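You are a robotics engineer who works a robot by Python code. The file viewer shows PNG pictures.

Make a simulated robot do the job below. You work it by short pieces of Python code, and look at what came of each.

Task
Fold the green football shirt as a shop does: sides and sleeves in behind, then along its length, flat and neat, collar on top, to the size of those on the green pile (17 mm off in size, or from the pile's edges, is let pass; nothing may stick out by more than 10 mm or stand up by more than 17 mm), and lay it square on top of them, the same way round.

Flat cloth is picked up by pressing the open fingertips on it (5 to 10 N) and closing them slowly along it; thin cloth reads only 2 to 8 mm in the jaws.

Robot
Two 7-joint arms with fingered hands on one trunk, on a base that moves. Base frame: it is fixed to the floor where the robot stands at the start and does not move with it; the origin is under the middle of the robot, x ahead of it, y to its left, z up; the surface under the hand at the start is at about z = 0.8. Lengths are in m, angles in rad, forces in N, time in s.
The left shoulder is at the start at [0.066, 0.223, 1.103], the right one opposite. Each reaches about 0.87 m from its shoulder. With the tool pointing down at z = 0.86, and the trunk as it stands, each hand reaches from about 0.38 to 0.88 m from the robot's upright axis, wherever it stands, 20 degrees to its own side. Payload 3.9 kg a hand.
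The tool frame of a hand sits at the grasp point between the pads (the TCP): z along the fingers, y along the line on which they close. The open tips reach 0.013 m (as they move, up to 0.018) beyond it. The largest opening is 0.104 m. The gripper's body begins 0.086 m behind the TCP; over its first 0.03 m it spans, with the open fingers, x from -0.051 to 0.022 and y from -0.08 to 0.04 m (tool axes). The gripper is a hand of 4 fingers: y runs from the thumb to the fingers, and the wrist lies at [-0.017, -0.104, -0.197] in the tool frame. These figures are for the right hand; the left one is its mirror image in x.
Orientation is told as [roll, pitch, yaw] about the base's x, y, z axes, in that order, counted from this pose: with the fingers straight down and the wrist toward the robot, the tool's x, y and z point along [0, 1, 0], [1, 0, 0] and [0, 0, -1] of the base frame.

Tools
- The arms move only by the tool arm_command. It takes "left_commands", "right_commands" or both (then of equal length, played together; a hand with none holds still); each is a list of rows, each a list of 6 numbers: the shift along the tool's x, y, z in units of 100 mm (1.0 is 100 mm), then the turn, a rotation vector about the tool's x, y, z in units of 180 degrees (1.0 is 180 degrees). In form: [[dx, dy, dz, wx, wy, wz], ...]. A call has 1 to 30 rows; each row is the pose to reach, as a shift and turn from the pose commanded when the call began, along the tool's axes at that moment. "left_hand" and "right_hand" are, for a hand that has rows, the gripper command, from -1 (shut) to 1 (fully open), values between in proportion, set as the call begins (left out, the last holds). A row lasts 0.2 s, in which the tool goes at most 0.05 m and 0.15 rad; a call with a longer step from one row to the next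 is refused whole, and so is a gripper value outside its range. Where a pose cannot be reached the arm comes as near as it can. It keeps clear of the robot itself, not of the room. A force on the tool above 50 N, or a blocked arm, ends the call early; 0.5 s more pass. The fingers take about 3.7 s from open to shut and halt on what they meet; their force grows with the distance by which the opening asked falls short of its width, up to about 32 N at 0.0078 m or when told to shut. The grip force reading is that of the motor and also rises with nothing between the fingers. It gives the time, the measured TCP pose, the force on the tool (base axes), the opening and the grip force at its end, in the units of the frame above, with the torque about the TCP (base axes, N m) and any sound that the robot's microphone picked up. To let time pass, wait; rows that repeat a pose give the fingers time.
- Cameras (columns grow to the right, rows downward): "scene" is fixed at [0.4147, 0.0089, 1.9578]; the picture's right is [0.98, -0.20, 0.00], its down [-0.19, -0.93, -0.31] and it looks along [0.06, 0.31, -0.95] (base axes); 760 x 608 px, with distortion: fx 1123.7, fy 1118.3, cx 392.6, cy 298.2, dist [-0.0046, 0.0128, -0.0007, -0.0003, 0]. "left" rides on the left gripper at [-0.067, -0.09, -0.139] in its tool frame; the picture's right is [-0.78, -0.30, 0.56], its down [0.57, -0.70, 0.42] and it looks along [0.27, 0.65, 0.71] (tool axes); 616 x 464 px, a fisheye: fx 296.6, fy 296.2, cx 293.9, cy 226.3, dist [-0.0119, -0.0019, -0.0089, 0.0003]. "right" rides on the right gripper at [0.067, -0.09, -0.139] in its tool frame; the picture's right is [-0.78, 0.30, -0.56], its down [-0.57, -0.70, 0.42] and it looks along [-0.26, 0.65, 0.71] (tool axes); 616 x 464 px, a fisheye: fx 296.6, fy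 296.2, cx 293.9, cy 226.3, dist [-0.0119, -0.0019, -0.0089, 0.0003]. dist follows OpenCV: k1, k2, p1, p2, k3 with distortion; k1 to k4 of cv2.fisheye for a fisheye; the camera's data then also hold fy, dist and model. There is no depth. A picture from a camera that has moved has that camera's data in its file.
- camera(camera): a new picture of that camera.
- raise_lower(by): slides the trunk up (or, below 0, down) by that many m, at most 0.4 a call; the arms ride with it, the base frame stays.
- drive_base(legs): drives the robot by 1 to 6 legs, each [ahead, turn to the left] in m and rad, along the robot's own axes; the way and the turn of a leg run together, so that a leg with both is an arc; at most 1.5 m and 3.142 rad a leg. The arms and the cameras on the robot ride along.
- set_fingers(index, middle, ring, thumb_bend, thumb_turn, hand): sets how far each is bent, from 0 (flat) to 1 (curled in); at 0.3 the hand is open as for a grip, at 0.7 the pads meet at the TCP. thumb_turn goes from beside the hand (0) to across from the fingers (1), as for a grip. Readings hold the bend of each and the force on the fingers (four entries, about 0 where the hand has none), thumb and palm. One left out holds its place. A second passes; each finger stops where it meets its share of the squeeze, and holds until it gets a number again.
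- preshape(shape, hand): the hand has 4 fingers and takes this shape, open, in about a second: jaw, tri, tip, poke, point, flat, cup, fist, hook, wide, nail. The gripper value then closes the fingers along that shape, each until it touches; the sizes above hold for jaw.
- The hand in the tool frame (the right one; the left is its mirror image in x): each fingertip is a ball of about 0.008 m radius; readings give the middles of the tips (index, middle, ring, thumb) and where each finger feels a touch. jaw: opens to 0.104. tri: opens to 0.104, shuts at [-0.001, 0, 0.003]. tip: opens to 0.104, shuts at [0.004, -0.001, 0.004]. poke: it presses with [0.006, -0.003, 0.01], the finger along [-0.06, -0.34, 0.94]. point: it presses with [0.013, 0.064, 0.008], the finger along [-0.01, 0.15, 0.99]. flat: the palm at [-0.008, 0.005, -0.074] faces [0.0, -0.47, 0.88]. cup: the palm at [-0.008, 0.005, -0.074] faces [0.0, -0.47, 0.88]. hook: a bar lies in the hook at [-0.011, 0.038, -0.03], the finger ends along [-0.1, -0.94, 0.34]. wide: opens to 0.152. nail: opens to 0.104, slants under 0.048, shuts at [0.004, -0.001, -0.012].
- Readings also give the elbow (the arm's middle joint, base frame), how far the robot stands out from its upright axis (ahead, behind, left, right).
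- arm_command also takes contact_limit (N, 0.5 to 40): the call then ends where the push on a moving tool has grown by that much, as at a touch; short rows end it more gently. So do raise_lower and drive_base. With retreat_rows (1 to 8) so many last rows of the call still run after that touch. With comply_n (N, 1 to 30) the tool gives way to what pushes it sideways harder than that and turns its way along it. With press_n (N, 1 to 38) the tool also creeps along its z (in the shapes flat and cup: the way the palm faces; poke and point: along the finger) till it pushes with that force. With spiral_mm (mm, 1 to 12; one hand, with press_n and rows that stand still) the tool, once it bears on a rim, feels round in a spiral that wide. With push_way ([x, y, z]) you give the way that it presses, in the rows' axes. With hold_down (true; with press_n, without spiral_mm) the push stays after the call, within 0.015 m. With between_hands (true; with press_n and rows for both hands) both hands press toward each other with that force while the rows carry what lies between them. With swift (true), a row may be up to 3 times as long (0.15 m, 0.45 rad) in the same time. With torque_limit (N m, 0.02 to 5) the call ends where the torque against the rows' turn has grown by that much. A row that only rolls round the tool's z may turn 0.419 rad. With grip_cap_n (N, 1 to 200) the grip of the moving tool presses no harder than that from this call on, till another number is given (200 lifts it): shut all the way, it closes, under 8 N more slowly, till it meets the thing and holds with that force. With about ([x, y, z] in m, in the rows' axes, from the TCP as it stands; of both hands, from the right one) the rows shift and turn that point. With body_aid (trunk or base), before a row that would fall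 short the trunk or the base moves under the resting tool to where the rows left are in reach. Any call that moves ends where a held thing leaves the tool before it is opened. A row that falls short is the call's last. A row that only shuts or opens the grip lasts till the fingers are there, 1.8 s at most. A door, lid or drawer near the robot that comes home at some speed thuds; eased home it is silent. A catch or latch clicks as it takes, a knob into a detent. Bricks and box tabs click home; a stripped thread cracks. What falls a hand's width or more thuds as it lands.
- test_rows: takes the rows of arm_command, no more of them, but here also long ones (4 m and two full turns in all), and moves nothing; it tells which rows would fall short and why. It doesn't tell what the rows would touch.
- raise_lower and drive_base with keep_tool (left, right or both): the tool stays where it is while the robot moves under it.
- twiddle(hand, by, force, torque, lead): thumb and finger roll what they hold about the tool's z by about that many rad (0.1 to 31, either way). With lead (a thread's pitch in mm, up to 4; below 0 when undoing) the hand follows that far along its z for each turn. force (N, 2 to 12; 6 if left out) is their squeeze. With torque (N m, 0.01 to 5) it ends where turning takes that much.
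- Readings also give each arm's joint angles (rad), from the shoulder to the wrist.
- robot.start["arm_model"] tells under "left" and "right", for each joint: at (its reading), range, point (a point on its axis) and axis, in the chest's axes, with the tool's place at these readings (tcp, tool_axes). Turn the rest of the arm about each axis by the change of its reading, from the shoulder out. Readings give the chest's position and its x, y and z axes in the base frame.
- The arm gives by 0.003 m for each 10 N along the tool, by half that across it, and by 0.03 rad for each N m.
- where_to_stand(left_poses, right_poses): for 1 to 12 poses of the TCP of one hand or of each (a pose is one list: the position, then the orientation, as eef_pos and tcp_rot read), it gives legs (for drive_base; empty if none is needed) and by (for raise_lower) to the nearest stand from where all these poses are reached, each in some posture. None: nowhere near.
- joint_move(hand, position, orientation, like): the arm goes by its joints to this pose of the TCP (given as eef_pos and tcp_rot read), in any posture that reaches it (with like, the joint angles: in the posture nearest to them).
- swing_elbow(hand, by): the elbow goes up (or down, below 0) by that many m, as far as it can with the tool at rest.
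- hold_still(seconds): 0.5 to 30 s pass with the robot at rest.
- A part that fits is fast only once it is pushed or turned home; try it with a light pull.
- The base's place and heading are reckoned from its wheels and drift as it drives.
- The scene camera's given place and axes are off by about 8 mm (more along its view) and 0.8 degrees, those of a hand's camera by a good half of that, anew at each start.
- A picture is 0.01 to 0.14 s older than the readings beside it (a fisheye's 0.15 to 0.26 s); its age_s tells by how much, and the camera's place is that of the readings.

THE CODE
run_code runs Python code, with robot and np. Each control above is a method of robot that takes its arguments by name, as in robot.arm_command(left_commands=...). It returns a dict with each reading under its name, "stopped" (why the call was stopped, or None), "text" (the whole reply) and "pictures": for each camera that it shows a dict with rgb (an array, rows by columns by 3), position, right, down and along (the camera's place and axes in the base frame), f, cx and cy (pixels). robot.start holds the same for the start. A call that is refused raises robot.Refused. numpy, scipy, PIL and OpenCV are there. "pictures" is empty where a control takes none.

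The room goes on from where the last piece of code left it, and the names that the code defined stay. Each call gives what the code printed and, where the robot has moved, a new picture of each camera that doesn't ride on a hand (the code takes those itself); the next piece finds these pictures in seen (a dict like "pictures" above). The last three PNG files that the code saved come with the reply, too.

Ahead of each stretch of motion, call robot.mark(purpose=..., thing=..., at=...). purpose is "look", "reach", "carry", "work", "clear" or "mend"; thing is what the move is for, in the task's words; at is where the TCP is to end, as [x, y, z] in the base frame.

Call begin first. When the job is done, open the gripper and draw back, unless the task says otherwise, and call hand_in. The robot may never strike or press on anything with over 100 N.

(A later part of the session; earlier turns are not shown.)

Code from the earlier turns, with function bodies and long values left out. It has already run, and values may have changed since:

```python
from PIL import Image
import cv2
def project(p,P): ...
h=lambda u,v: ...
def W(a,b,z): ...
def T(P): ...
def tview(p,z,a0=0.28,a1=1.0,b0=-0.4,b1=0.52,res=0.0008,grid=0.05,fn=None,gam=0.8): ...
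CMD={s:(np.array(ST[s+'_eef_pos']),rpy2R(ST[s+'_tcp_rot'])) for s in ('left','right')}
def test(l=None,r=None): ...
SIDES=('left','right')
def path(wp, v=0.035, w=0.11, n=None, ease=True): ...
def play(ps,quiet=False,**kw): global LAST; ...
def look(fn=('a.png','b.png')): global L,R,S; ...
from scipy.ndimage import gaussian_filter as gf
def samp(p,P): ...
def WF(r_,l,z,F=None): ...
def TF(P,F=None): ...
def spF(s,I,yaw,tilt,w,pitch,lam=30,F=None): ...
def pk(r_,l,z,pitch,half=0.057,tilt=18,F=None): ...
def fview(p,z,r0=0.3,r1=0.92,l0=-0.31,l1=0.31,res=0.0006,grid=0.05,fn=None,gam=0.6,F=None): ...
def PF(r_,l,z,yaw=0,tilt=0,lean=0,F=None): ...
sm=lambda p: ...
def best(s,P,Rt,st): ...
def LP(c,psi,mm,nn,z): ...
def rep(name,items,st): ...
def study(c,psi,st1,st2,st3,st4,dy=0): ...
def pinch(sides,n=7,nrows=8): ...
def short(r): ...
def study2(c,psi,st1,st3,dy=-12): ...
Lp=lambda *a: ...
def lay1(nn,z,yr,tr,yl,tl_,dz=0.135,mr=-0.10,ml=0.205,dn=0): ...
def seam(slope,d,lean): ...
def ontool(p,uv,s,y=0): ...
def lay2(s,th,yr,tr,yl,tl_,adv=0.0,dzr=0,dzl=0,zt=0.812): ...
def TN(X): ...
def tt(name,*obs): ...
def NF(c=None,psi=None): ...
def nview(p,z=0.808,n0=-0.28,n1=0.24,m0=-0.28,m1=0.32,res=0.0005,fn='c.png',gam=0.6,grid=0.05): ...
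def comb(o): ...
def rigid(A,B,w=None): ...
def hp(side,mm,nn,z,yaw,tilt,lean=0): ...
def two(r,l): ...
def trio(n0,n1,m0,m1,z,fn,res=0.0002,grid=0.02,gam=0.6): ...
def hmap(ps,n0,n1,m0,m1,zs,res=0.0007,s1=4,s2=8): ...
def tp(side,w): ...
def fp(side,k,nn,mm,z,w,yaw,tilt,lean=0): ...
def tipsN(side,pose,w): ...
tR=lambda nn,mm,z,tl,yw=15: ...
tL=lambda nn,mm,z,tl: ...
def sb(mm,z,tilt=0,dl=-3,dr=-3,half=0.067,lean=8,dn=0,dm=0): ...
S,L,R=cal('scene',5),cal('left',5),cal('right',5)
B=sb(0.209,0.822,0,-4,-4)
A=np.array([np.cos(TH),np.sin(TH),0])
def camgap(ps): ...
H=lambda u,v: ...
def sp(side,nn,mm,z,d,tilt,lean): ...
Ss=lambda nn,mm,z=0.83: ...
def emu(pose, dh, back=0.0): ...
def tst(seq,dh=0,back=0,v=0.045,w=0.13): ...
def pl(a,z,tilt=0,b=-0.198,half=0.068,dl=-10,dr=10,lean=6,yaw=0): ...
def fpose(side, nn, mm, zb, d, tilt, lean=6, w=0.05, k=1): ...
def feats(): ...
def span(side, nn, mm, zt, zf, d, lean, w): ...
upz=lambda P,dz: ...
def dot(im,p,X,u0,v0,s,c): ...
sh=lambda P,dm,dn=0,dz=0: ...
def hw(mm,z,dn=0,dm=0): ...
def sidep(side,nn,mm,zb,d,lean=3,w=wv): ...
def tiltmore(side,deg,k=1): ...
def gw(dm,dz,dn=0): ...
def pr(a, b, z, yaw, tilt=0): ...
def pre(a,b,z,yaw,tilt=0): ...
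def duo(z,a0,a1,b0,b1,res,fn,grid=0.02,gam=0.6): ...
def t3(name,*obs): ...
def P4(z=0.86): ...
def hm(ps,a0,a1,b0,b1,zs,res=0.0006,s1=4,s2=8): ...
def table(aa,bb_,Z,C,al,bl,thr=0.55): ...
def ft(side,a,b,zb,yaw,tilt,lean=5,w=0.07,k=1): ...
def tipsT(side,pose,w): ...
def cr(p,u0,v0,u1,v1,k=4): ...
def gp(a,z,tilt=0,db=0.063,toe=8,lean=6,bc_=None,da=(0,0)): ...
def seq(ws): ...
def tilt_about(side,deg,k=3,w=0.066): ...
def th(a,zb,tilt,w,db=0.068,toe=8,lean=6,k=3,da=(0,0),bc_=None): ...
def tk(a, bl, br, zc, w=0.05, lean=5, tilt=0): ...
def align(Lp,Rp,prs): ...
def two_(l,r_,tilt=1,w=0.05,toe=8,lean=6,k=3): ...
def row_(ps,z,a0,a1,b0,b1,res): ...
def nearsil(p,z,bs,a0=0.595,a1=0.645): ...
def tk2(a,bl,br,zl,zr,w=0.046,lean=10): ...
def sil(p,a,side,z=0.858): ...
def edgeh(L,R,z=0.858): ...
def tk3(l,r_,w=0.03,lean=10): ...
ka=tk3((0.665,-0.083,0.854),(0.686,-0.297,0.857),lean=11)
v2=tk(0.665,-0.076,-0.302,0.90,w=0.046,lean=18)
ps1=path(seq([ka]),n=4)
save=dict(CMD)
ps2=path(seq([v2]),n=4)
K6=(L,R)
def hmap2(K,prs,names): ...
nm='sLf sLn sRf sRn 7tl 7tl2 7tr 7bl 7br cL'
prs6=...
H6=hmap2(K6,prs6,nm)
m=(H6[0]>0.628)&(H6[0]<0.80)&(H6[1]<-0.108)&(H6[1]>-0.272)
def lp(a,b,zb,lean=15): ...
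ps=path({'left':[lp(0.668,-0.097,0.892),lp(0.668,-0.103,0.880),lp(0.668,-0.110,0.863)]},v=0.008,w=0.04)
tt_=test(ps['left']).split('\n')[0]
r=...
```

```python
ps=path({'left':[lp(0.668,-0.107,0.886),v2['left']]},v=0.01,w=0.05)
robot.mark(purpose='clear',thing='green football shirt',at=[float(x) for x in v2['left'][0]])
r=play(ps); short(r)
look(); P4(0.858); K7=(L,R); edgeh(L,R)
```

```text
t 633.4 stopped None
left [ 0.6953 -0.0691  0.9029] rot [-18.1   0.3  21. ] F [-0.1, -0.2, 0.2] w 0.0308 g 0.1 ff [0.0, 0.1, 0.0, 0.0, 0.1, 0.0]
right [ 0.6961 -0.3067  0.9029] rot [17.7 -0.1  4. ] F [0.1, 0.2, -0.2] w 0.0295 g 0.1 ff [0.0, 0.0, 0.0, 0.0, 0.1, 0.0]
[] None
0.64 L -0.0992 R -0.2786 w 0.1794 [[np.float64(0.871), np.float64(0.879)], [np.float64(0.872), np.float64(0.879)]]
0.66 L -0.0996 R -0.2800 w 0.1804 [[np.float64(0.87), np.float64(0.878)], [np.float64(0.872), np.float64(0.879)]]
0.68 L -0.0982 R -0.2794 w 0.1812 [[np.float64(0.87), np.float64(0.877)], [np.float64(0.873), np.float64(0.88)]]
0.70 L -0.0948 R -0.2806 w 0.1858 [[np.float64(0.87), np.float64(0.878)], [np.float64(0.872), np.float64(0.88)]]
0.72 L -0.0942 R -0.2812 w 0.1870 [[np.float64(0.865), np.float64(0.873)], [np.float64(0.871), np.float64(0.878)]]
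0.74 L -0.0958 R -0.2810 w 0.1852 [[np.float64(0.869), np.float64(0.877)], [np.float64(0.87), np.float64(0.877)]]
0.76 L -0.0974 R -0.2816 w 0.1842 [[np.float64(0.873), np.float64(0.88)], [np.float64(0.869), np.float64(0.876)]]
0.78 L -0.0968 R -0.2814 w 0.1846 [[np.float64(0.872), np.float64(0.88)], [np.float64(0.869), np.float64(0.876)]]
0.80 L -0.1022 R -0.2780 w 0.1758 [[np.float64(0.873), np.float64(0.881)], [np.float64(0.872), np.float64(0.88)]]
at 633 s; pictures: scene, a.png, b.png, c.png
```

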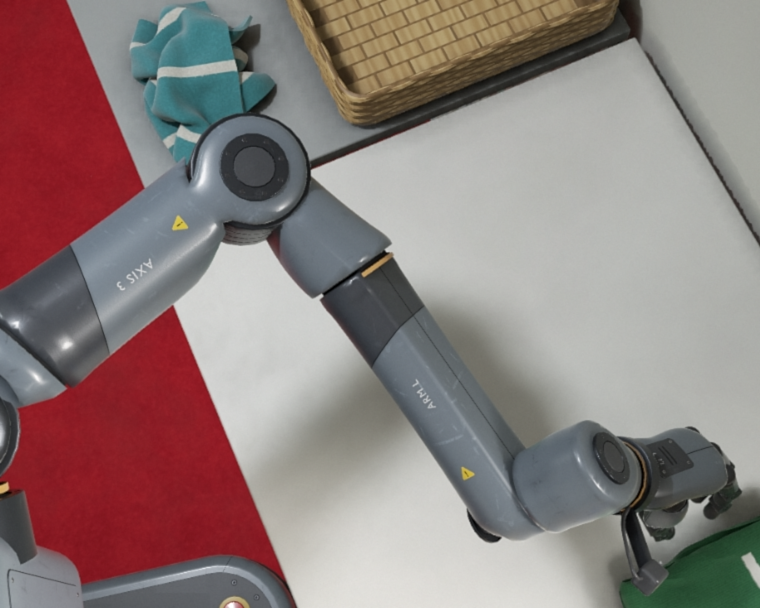

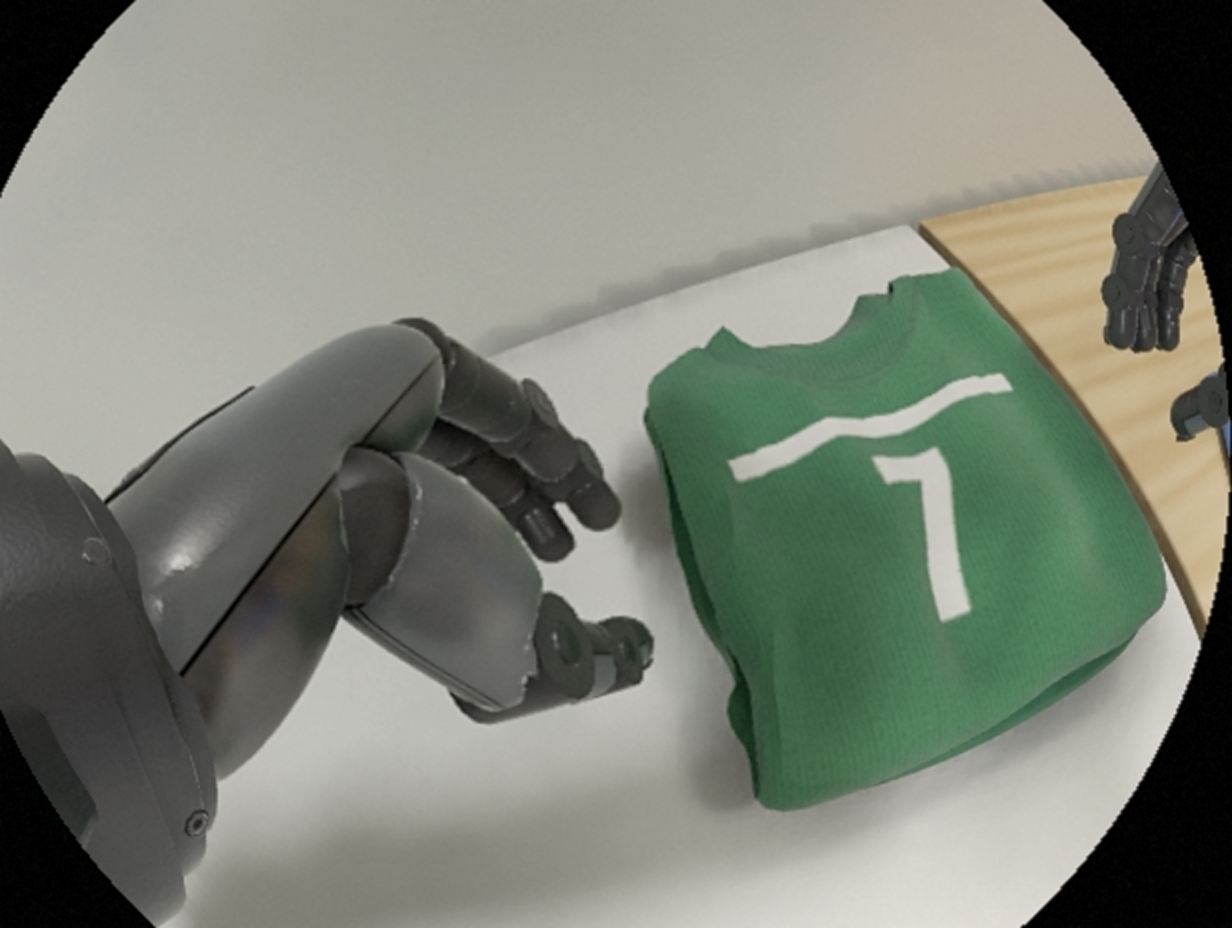

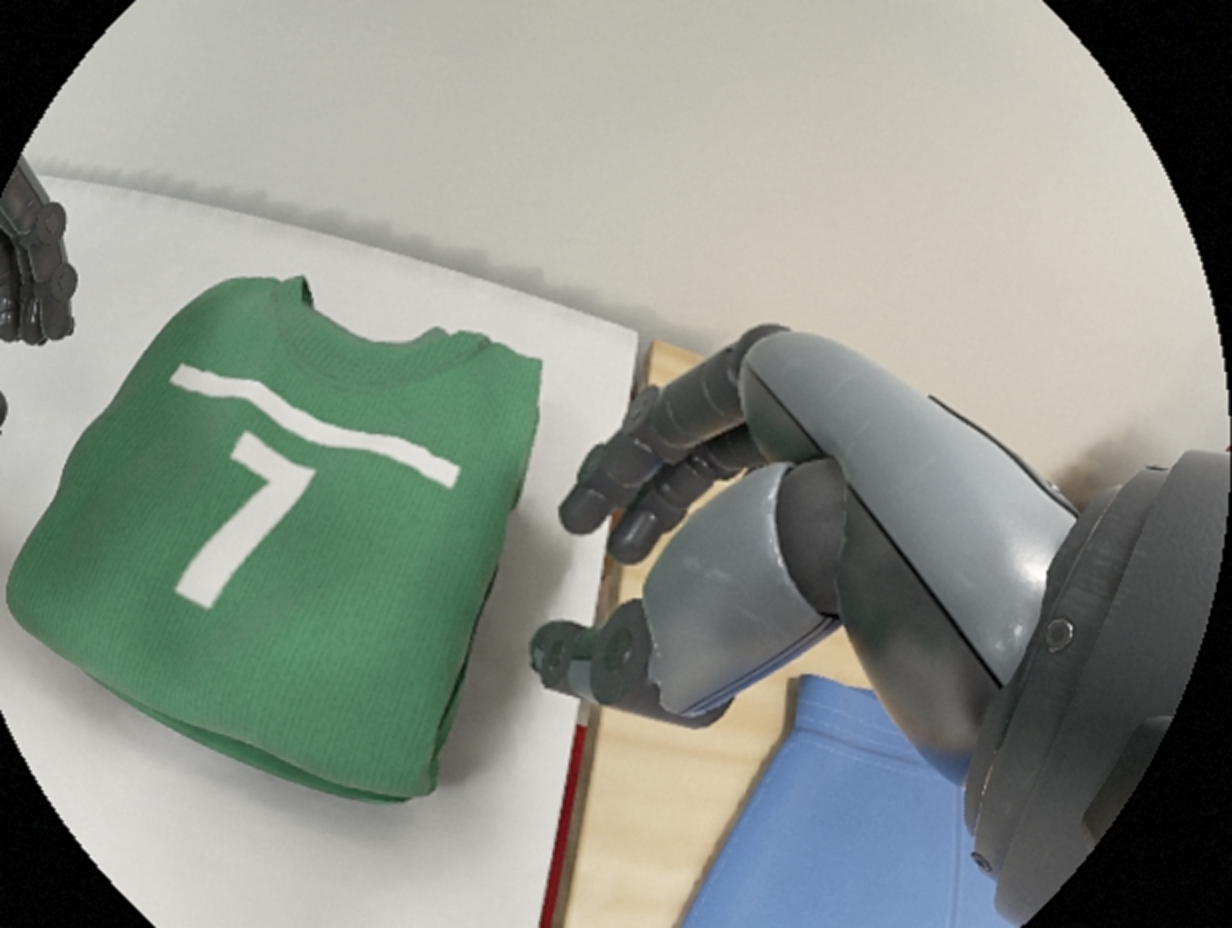

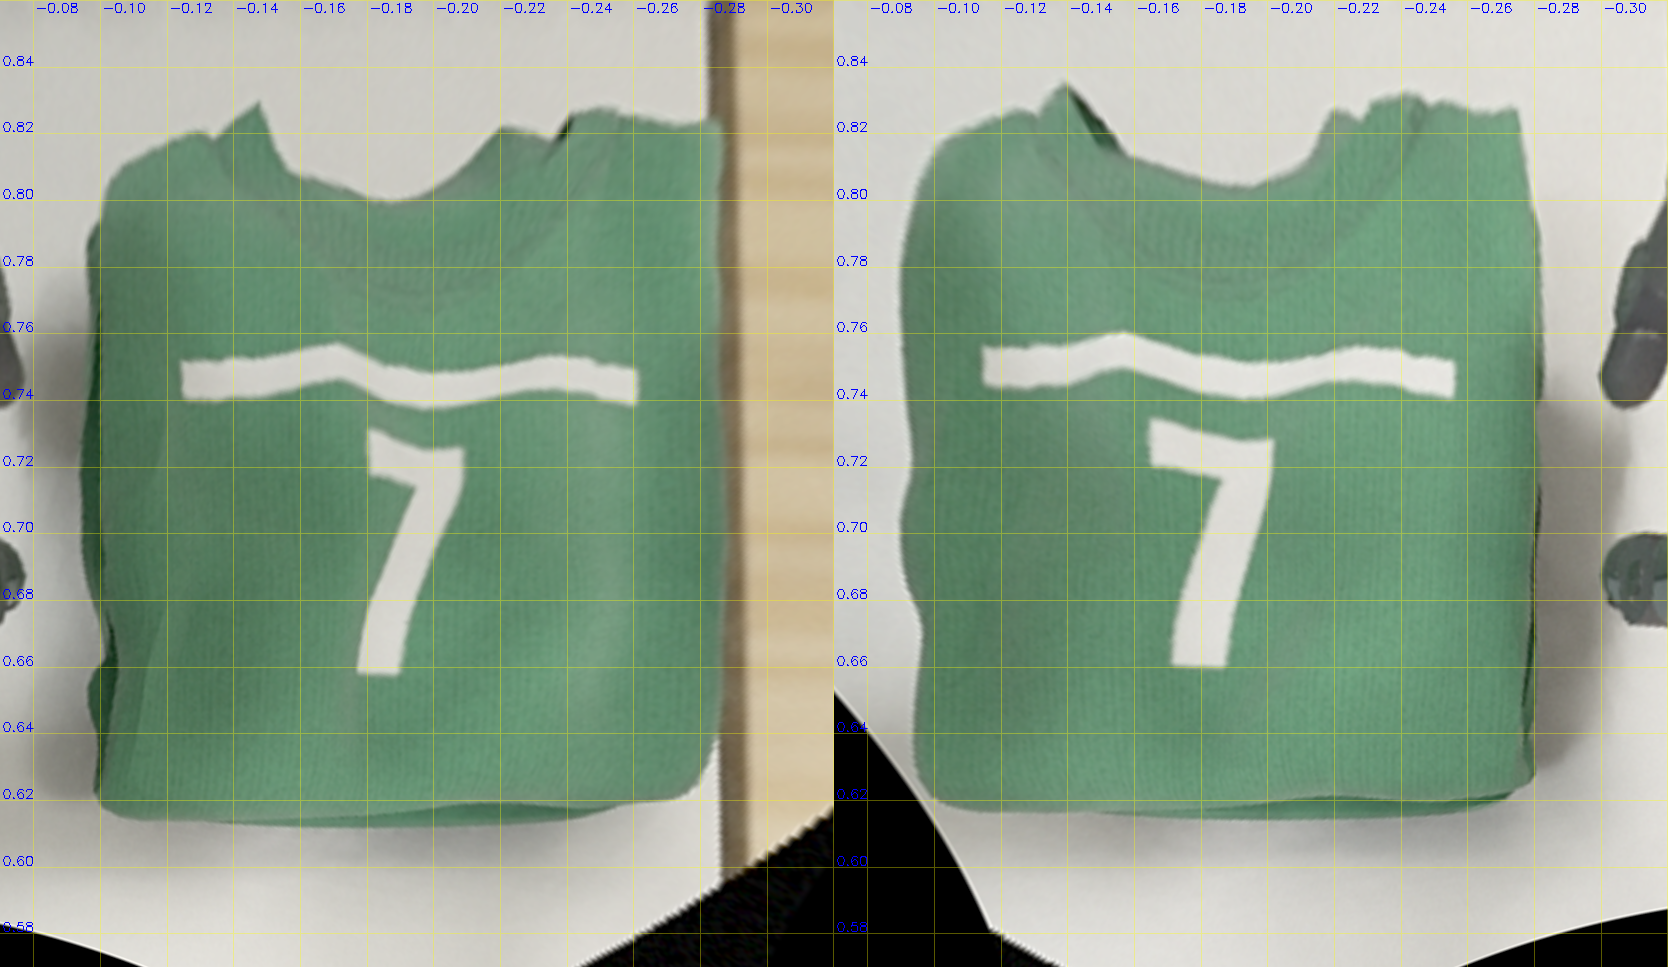

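```python
kw=dict(w=0.03,lean=7,toe=8,tilt=12)
u1=two_((0.772,-0.118,0.893),(0.772,-0.262,0.893),**dict(kw,lean=9,toe=5,tilt=10))
u2=two_((0.783,-0.128,0.868),(0.785,-0.254,0.868),**kw)
u3=two_((0.783,-0.128,0.8555),(0.785,-0.254,0.857),**kw)
u4=two_((0.800,-0.128,0.8545),(0.799,-0.254,0.856),**dict(kw,tilt=14))
for s in SIDES: print(tipsT(s,u4[s],0.03),T(u4[s][0]).round(3))
ps1=path(seq([u1,u2,u3]),v=0.025,w=0.08)
save=dict(CMD); CMD.update(u3); ps2=path(seq([u4]),n=6); CMD.update(save)
ps={s:ps1[s]+ps2[s] for s in SIDES}
print([tipsT('left',p,0.03)[[3]].tolist() for p in ps['left']])
tt_=test(ps['left'],ps['right']).split('\n')[0]
print(len(ps['left']),min(camgap(ps)),tt_)
if tt_.startswith('every') and min(camgap(ps))>0.034:
    robot.mark(purpose='work',thing='green football shirt',at=[float(x) for x in u4['left'][0]])
    r=play(ps); short(r)
    look(); P4(0.862)
```

```text
[[ 0.843 -0.143  0.874]
 [ 0.847 -0.124  0.871]
 [ 0.85  -0.103  0.873]
 [ 0.8   -0.128  0.862]] [ 0.822 -0.131  0.871]
[[ 0.842 -0.239  0.875]
 [ 0.846 -0.258  0.873]
 [ 0.849 -0.279  0.874]
 [ 0.799 -0.254  0.864]] [ 0.821 -0.251  0.873]
[[[0.683, -0.078, 0.901]], [[0.707, -0.087, 0.902]], [[0.731, -0.097, 0.902]], [[0.75, -0.106, 0.902]], [[0.766, -0.114, 0.901]], [[0.778, -0.124, 0.894]], [[0.783, -0.128, 0.871]], [[0.783, -0.128, 0.864]], [[0.785, -0.128, 0.863]], [[0.788, -0.128, 0.863]], [[0.791, -0.128, 0.863]], [[0.795, -0.128, 0.863]], [[0.798, -0.128, 0.863]], [[0.8, -0.128, 0.862]]]
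14 0.055 every row is in reach
t 636.6 stopped None
left [ 0.8203 -0.1298  0.8725] rot [ -7.2 -13.8   4.7] F [-0.6, -0.2, 1.5] w 0.0279 g 0.1 ff [0.0, 0.0, 0.1, 0.1, 0.0, 0.0]
right [ 0.8201 -0.2512  0.874 ] rot [  6.6 -14.   20.5] F [-1.3, 0.0, 2.1] w 0.0314 g 0.1 ff [0.0, 0.1, 0.0, 0.0, 0.0, 0.0]
[] None
at 637 s; pictures: scene, a.png, b.png, c.png
```

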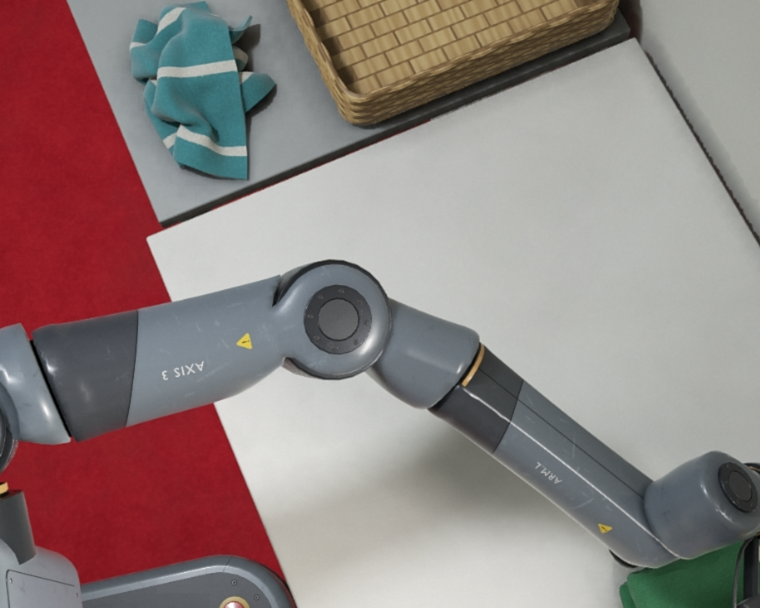

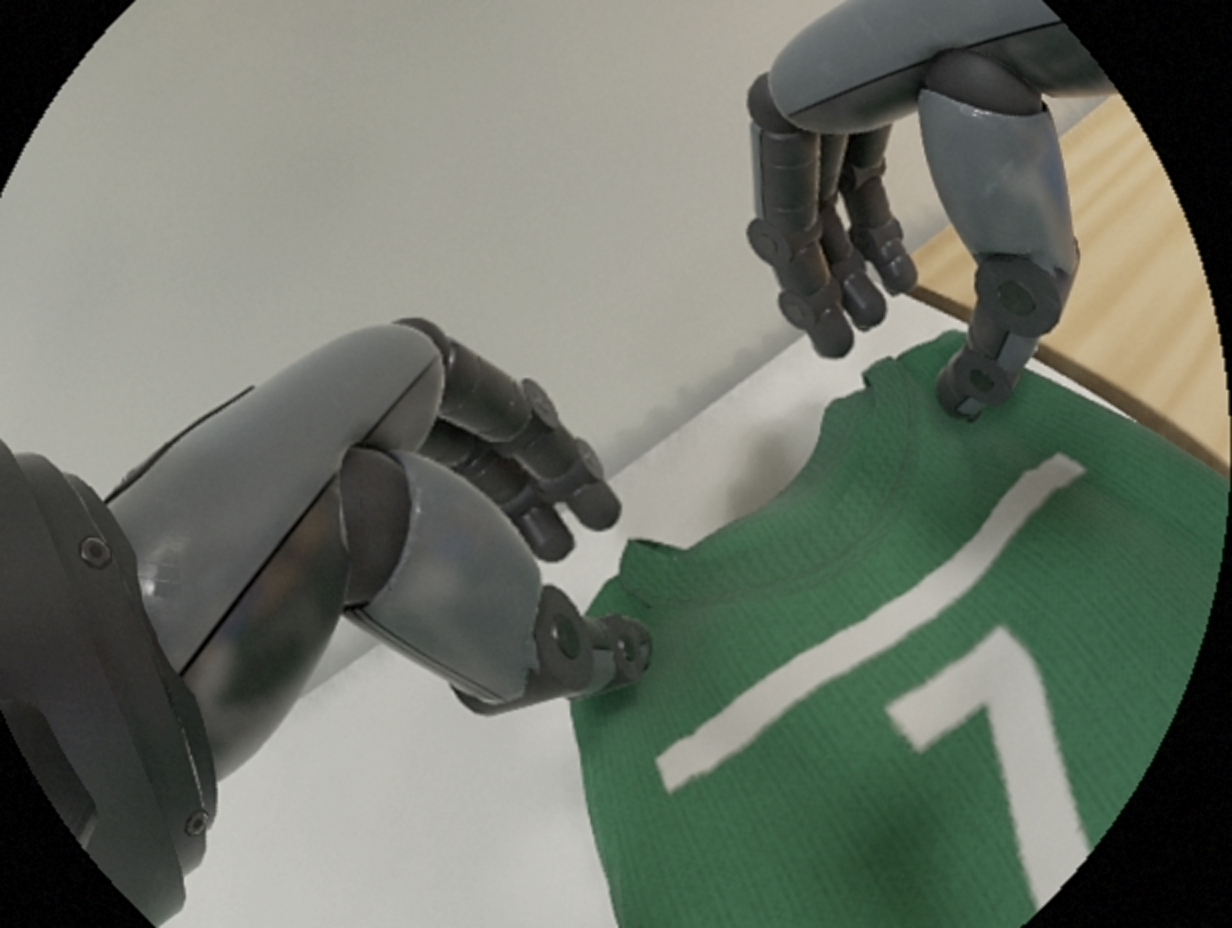

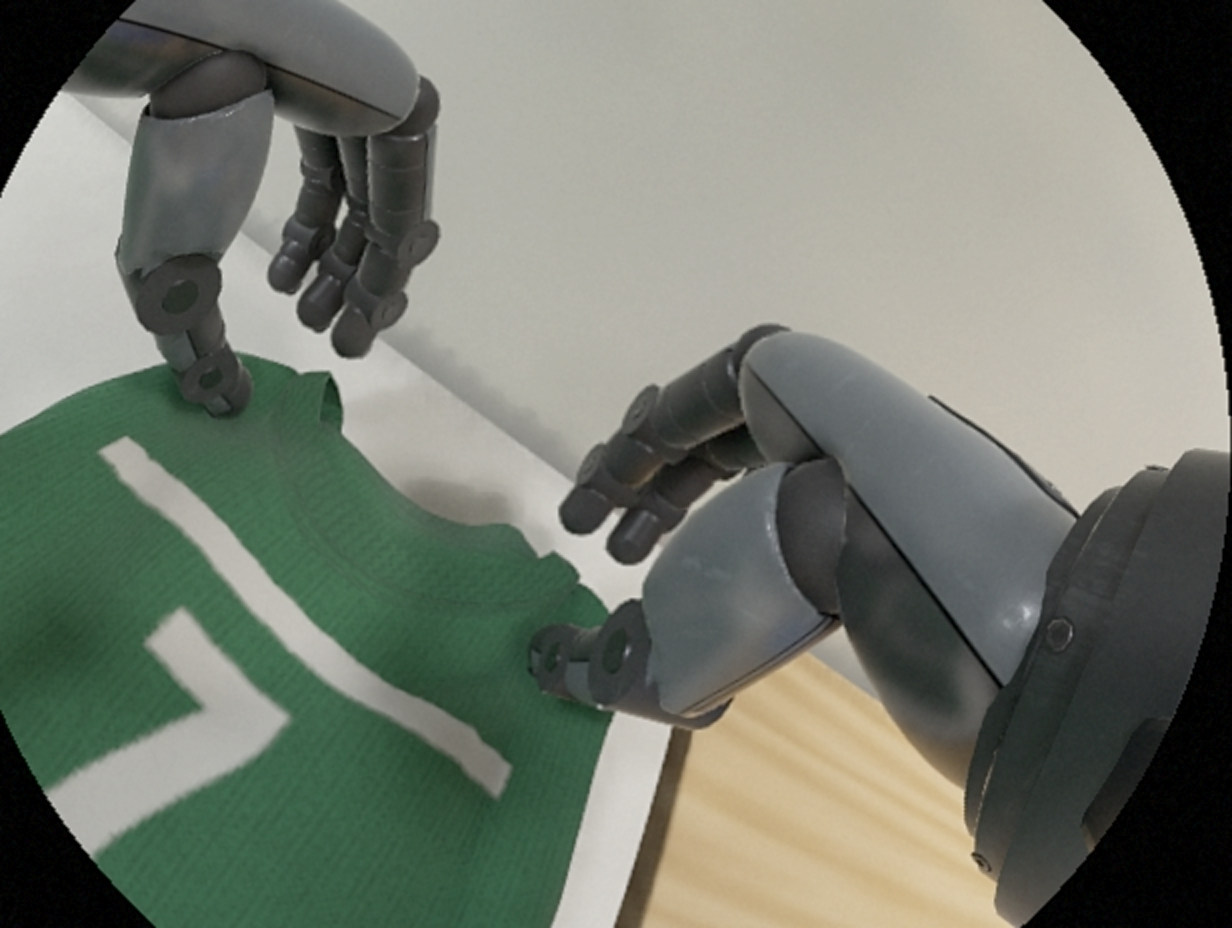

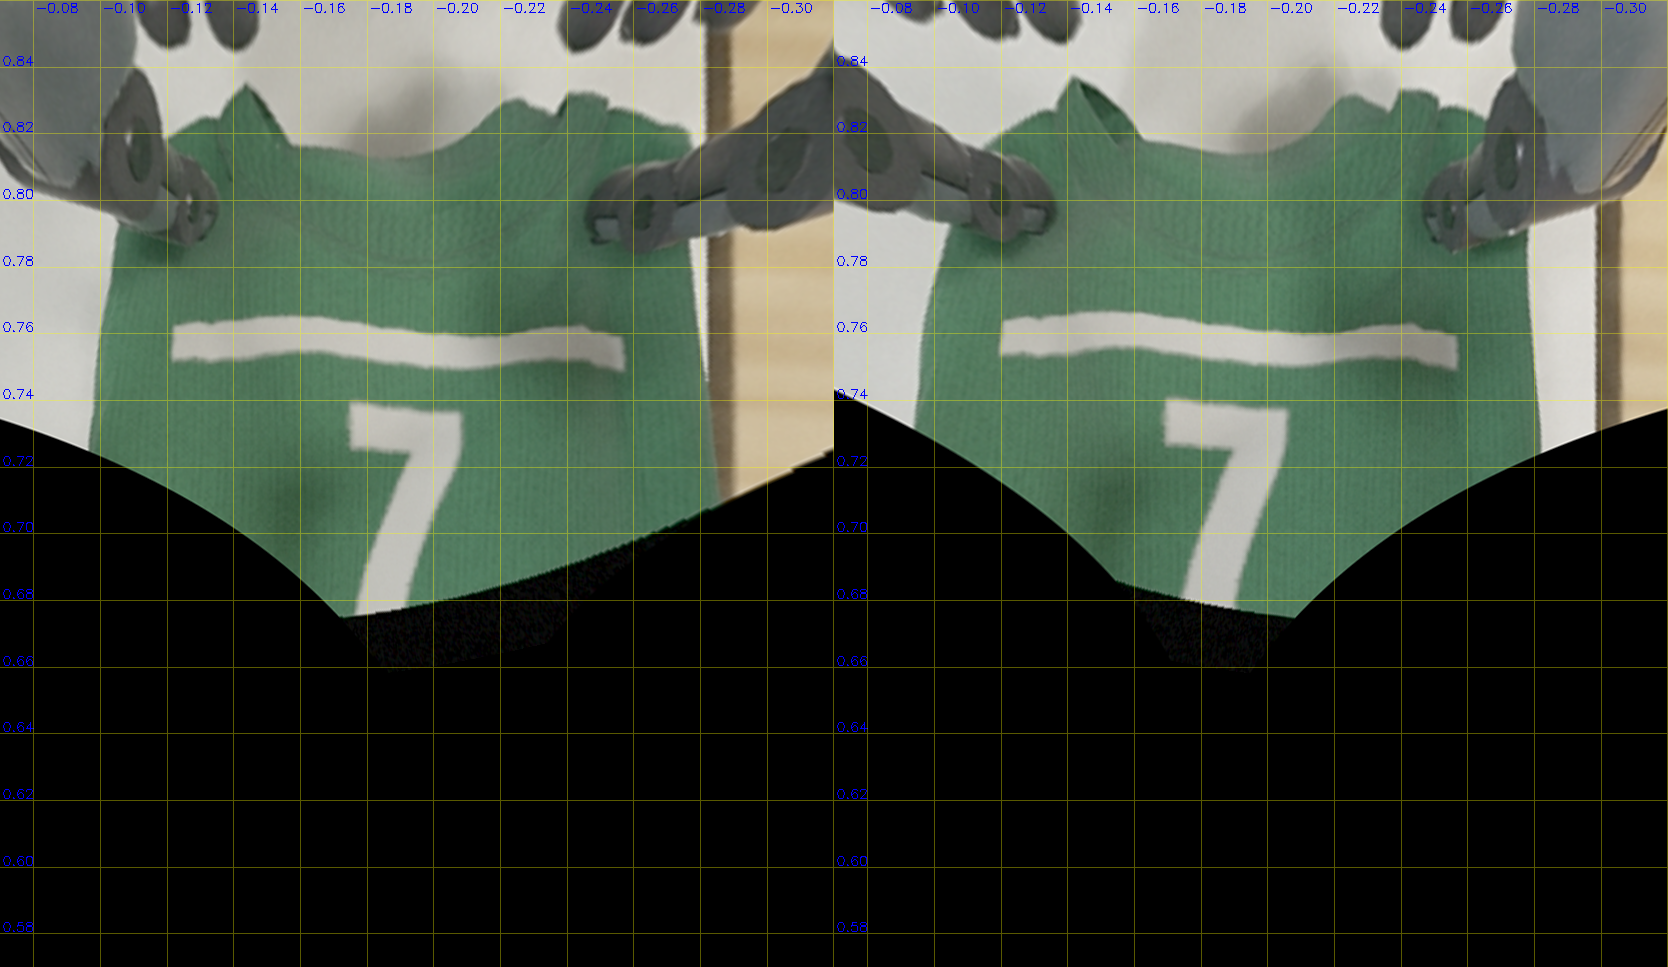

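```python
u5=two_((0.804,-0.128,0.8545),(0.805,-0.254,0.856),**dict(kw,tilt=16))
u6=two_((0.803,-0.128,0.886),(0.804,-0.254,0.887),**dict(kw,tilt=16))
ps1=path(seq([u5]),n=3)
save=dict(CMD); CMD.update(u5); ps2=path(seq([u6,v2]),v=0.025,w=0.08); CMD.update(save)
ps={s:ps1[s]+ps2[s] for s in SIDES}
print([tipsT('left',p,0.03)[[3]].tolist() for p in ps['left']])
tt_=test(ps['left'],ps['right']).split('\n')[0]
print(len(ps['left']),min(camgap(ps)),tt_)
if tt_.startswith('every') and min(camgap(ps))>0.034:
    r=play(ps); short(r)
    look(); P4(0.858); K8=(L,R); edgeh(L,R)
```

```text
[[[0.801, -0.128, 0.862]], [[0.803, -0.128, 0.862]], [[0.804, -0.128, 0.862]], [[0.804, -0.128, 0.872]], [[0.803, -0.128, 0.893]], [[0.799, -0.128, 0.895]], [[0.787, -0.124, 0.896]], [[0.769, -0.116, 0.897]], [[0.744, -0.106, 0.898]], [[0.713, -0.093, 0.899]], [[0.684, -0.08, 0.9]], [[0.673, -0.075, 0.9]]]
12 0.057 every row is in reach
t 639.5 stopped None
left [ 0.6957 -0.069   0.9029] rot [-18.2   0.3  21.1] F [0.2, -0.3, -0.2] w 0.0314 g 0.1 ff [0.0, 0.0, 0.0, 0.1, 0.0, 0.0]
right [ 0.6959 -0.3074  0.9026] rot [17.6 -0.1  3.8] F [0.2, 0.4, -0.2] w 0.03 g 0.1 ff [0.0, 0.0, 0.0, 0.0, 0.1, 0.0]
[] None
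0.64 L -0.0972 R -0.2868 w 0.1896 [[np.float64(0.873), np.float64(0.88)], [np.float64(0.865), np.float64(0.872)]]
0.66 L -0.0946 R -0.2862 w 0.1916 [[np.float64(0.871), np.float64(0.878)], [np.float64(0.869), np.float64(0.877)]]
0.68 L -0.0974 R -0.2860 w 0.1886 [[np.float64(0.872), np.float64(0.88)], [np.float64(0.869), np.float64(0.876)]]
0.70 L -0.0938 R -0.2846 w 0.1908 [[np.float64(0.87), np.float64(0.878)], [np.float64(0.869), np.float64(0.876)]]
0.72 L -0.0934 R -0.2854 w 0.1920 [[np.float64(0.871), np.float64(0.878)], [np.float64(0.866), np.float64(0.874)]]
0.74 L -0.0950 R -0.2832 w 0.1882 [[np.float64(0.87), np.float64(0.877)], [np.float64(0.867), np.float64(0.874)]]
0.76 L -0.0978 R -0.2846 w 0.1868 [[np.float64(0.871), np.float64(0.879)], [np.float64(0.863), np.float64(0.871)]]
0.78 L -0.0968 R -0.2828 w 0.1860 [[np.float64(0.869), np.float64(0.877)], [np.float64(0.864), np.float64(0.872)]]
0.80 L -0.1030 R -0.2816 w 0.1786 [[np.float64(0.871), np.float64(0.879)], [np.float64(0.865), np.float64(0.873)]]
at 639 s; pictures: scene, a.png, b.png, c.png
```

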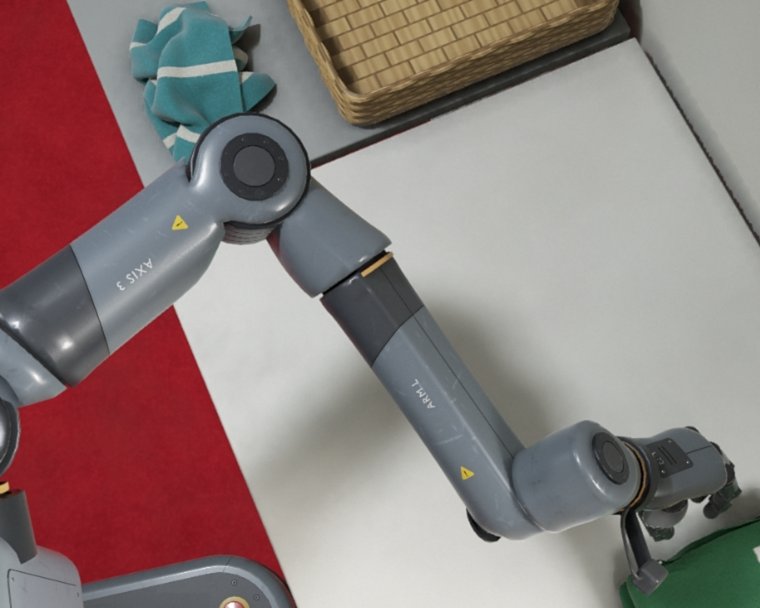

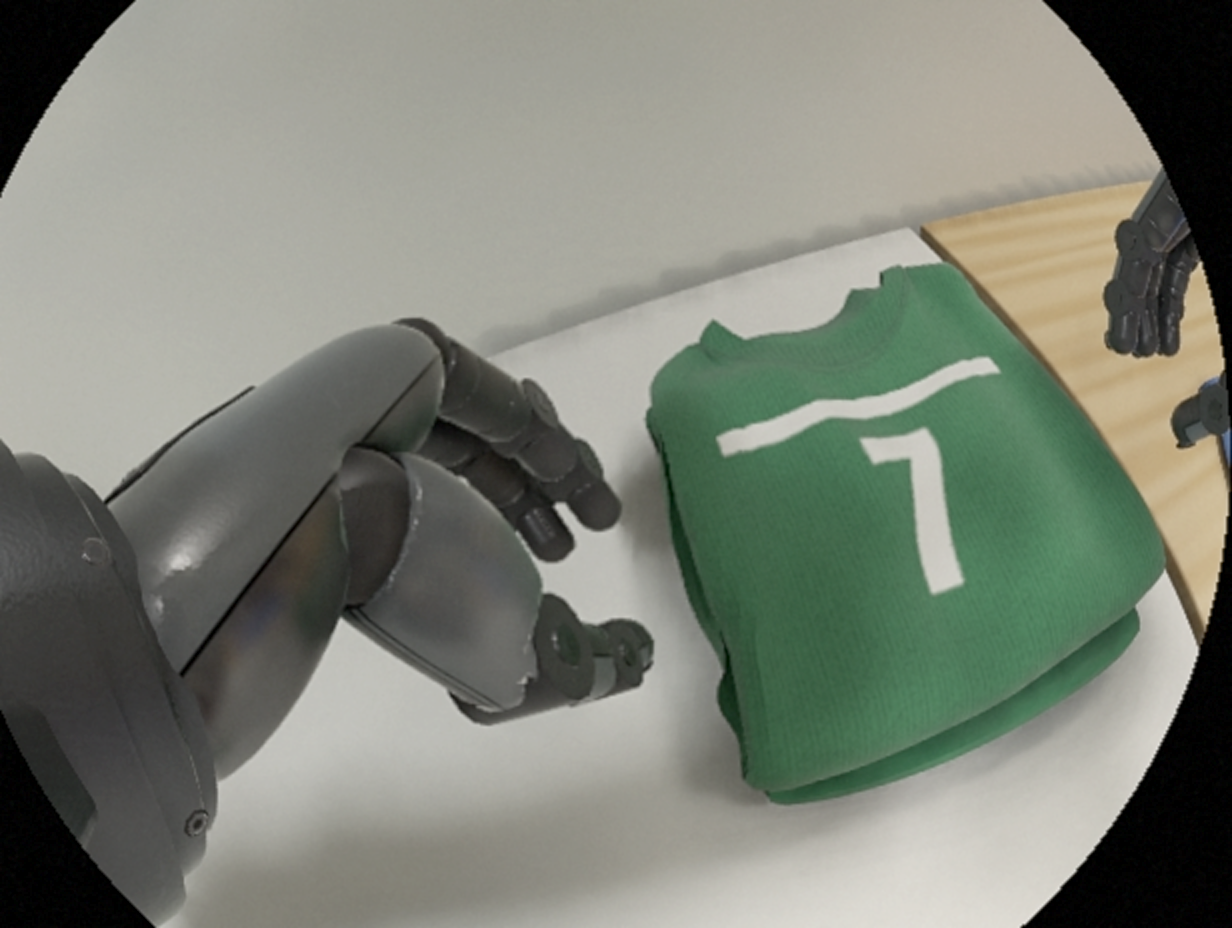

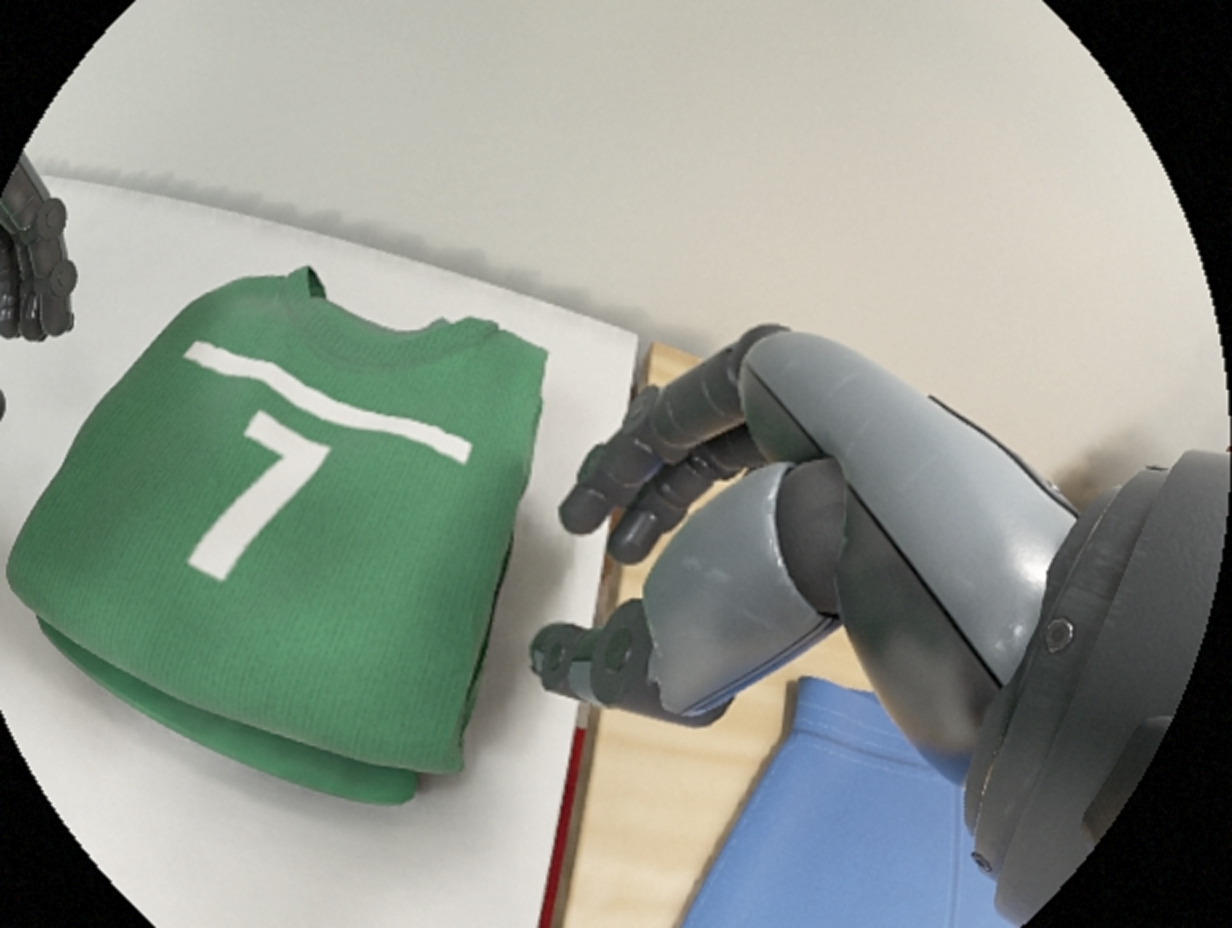

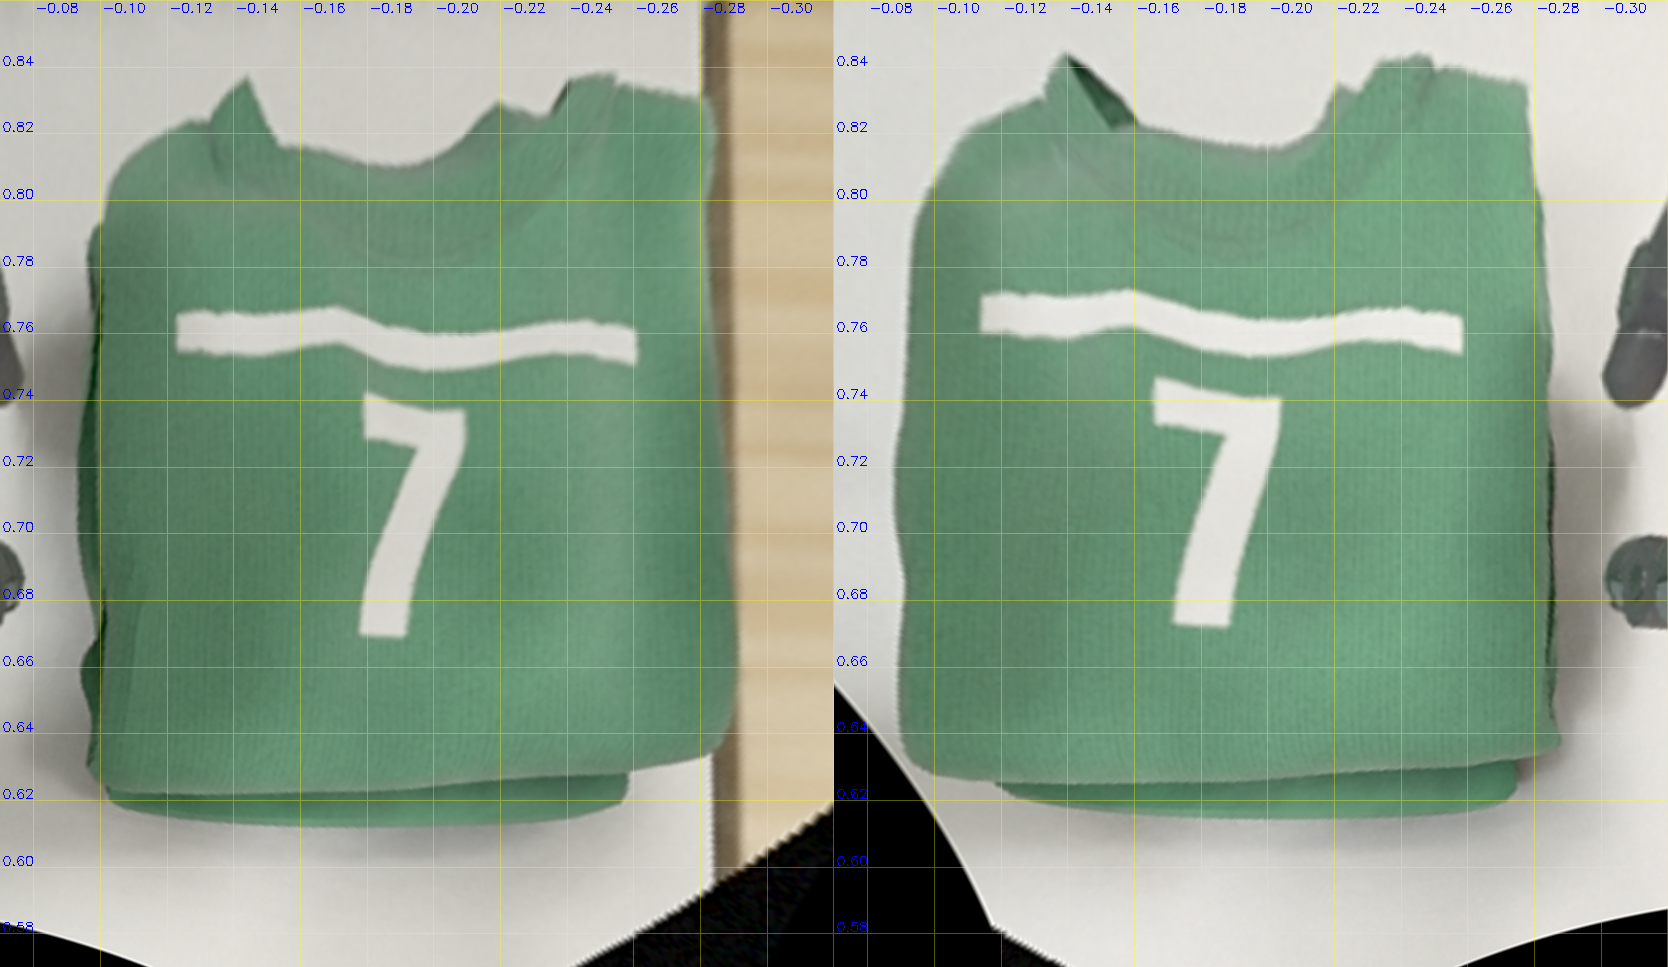

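```python
names=[k for k,v in globals().items() if isinstance(v,dict) and 'rgb' in v and k[0] in 'LR' and k not in ('L','R','R2')]
good=[]
for k in names:
    p=globals()[k]
    if p.get('model')!='fisheye': continue
    cs=np.array([W(a,b,0.84) for a in (0.60,0.84) for b in (-0.10,-0.29)]); uv=project(p,cs)
    ok=(np.linalg.norm(uv-[p['cx'],p['cy']],axis=1)<300).all() and (uv[:,1]>0).all() and (uv[:,1]<464).all() and (((cs-p['position'])@p['along'])>0).all()
    if ok: good.append(k); print(k,T(p['position']).round(3))
ims=[]
for k in good[:24]:
    im=tview(globals()[k],0.84,0.57,0.87,-0.33,-0.07,0.001,0.05,None,0.7); im=np.asarray(im).copy(); cv2.putText(im,k,(100,290),0,0.7,(255,0,0),2); ims.append(im)
while len(ims)%6: ims.append(np.zeros_like(ims[0]))
Image.fromarray(np.vstack([np.hstack(ims[i:i+6]) for i in range(0,len(ims),6)])).save('c.png')
```

```text
R0 [0.427 0.038 1.205]
R1 [0.446 0.06  0.989]
L2 [0.484 0.337 1.292]
R3 [0.567 0.02  1.116]
R4 [0.506 0.056 1.006]
Rr [0.373 0.125 0.913]
R5 [0.364 0.129 1.045]
Ra [0.401 0.144 0.959]
R6 [0.425 0.187 1.023]
R7 [0.409 0.16  1.067]
L11 [ 0.457 -0.171  0.926]
R11 [ 0.456 -0.211  0.925]
L12 [ 0.574 -0.125  1.159]
R12 [ 0.574 -0.269  1.159]
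L20 [0.287 0.186 0.997]
L21 [0.368 0.207 1.076]
R21 [0.485 0.123 1.003]
L22 [0.368 0.207 1.076]
at 639 s; pictures: c.png
```

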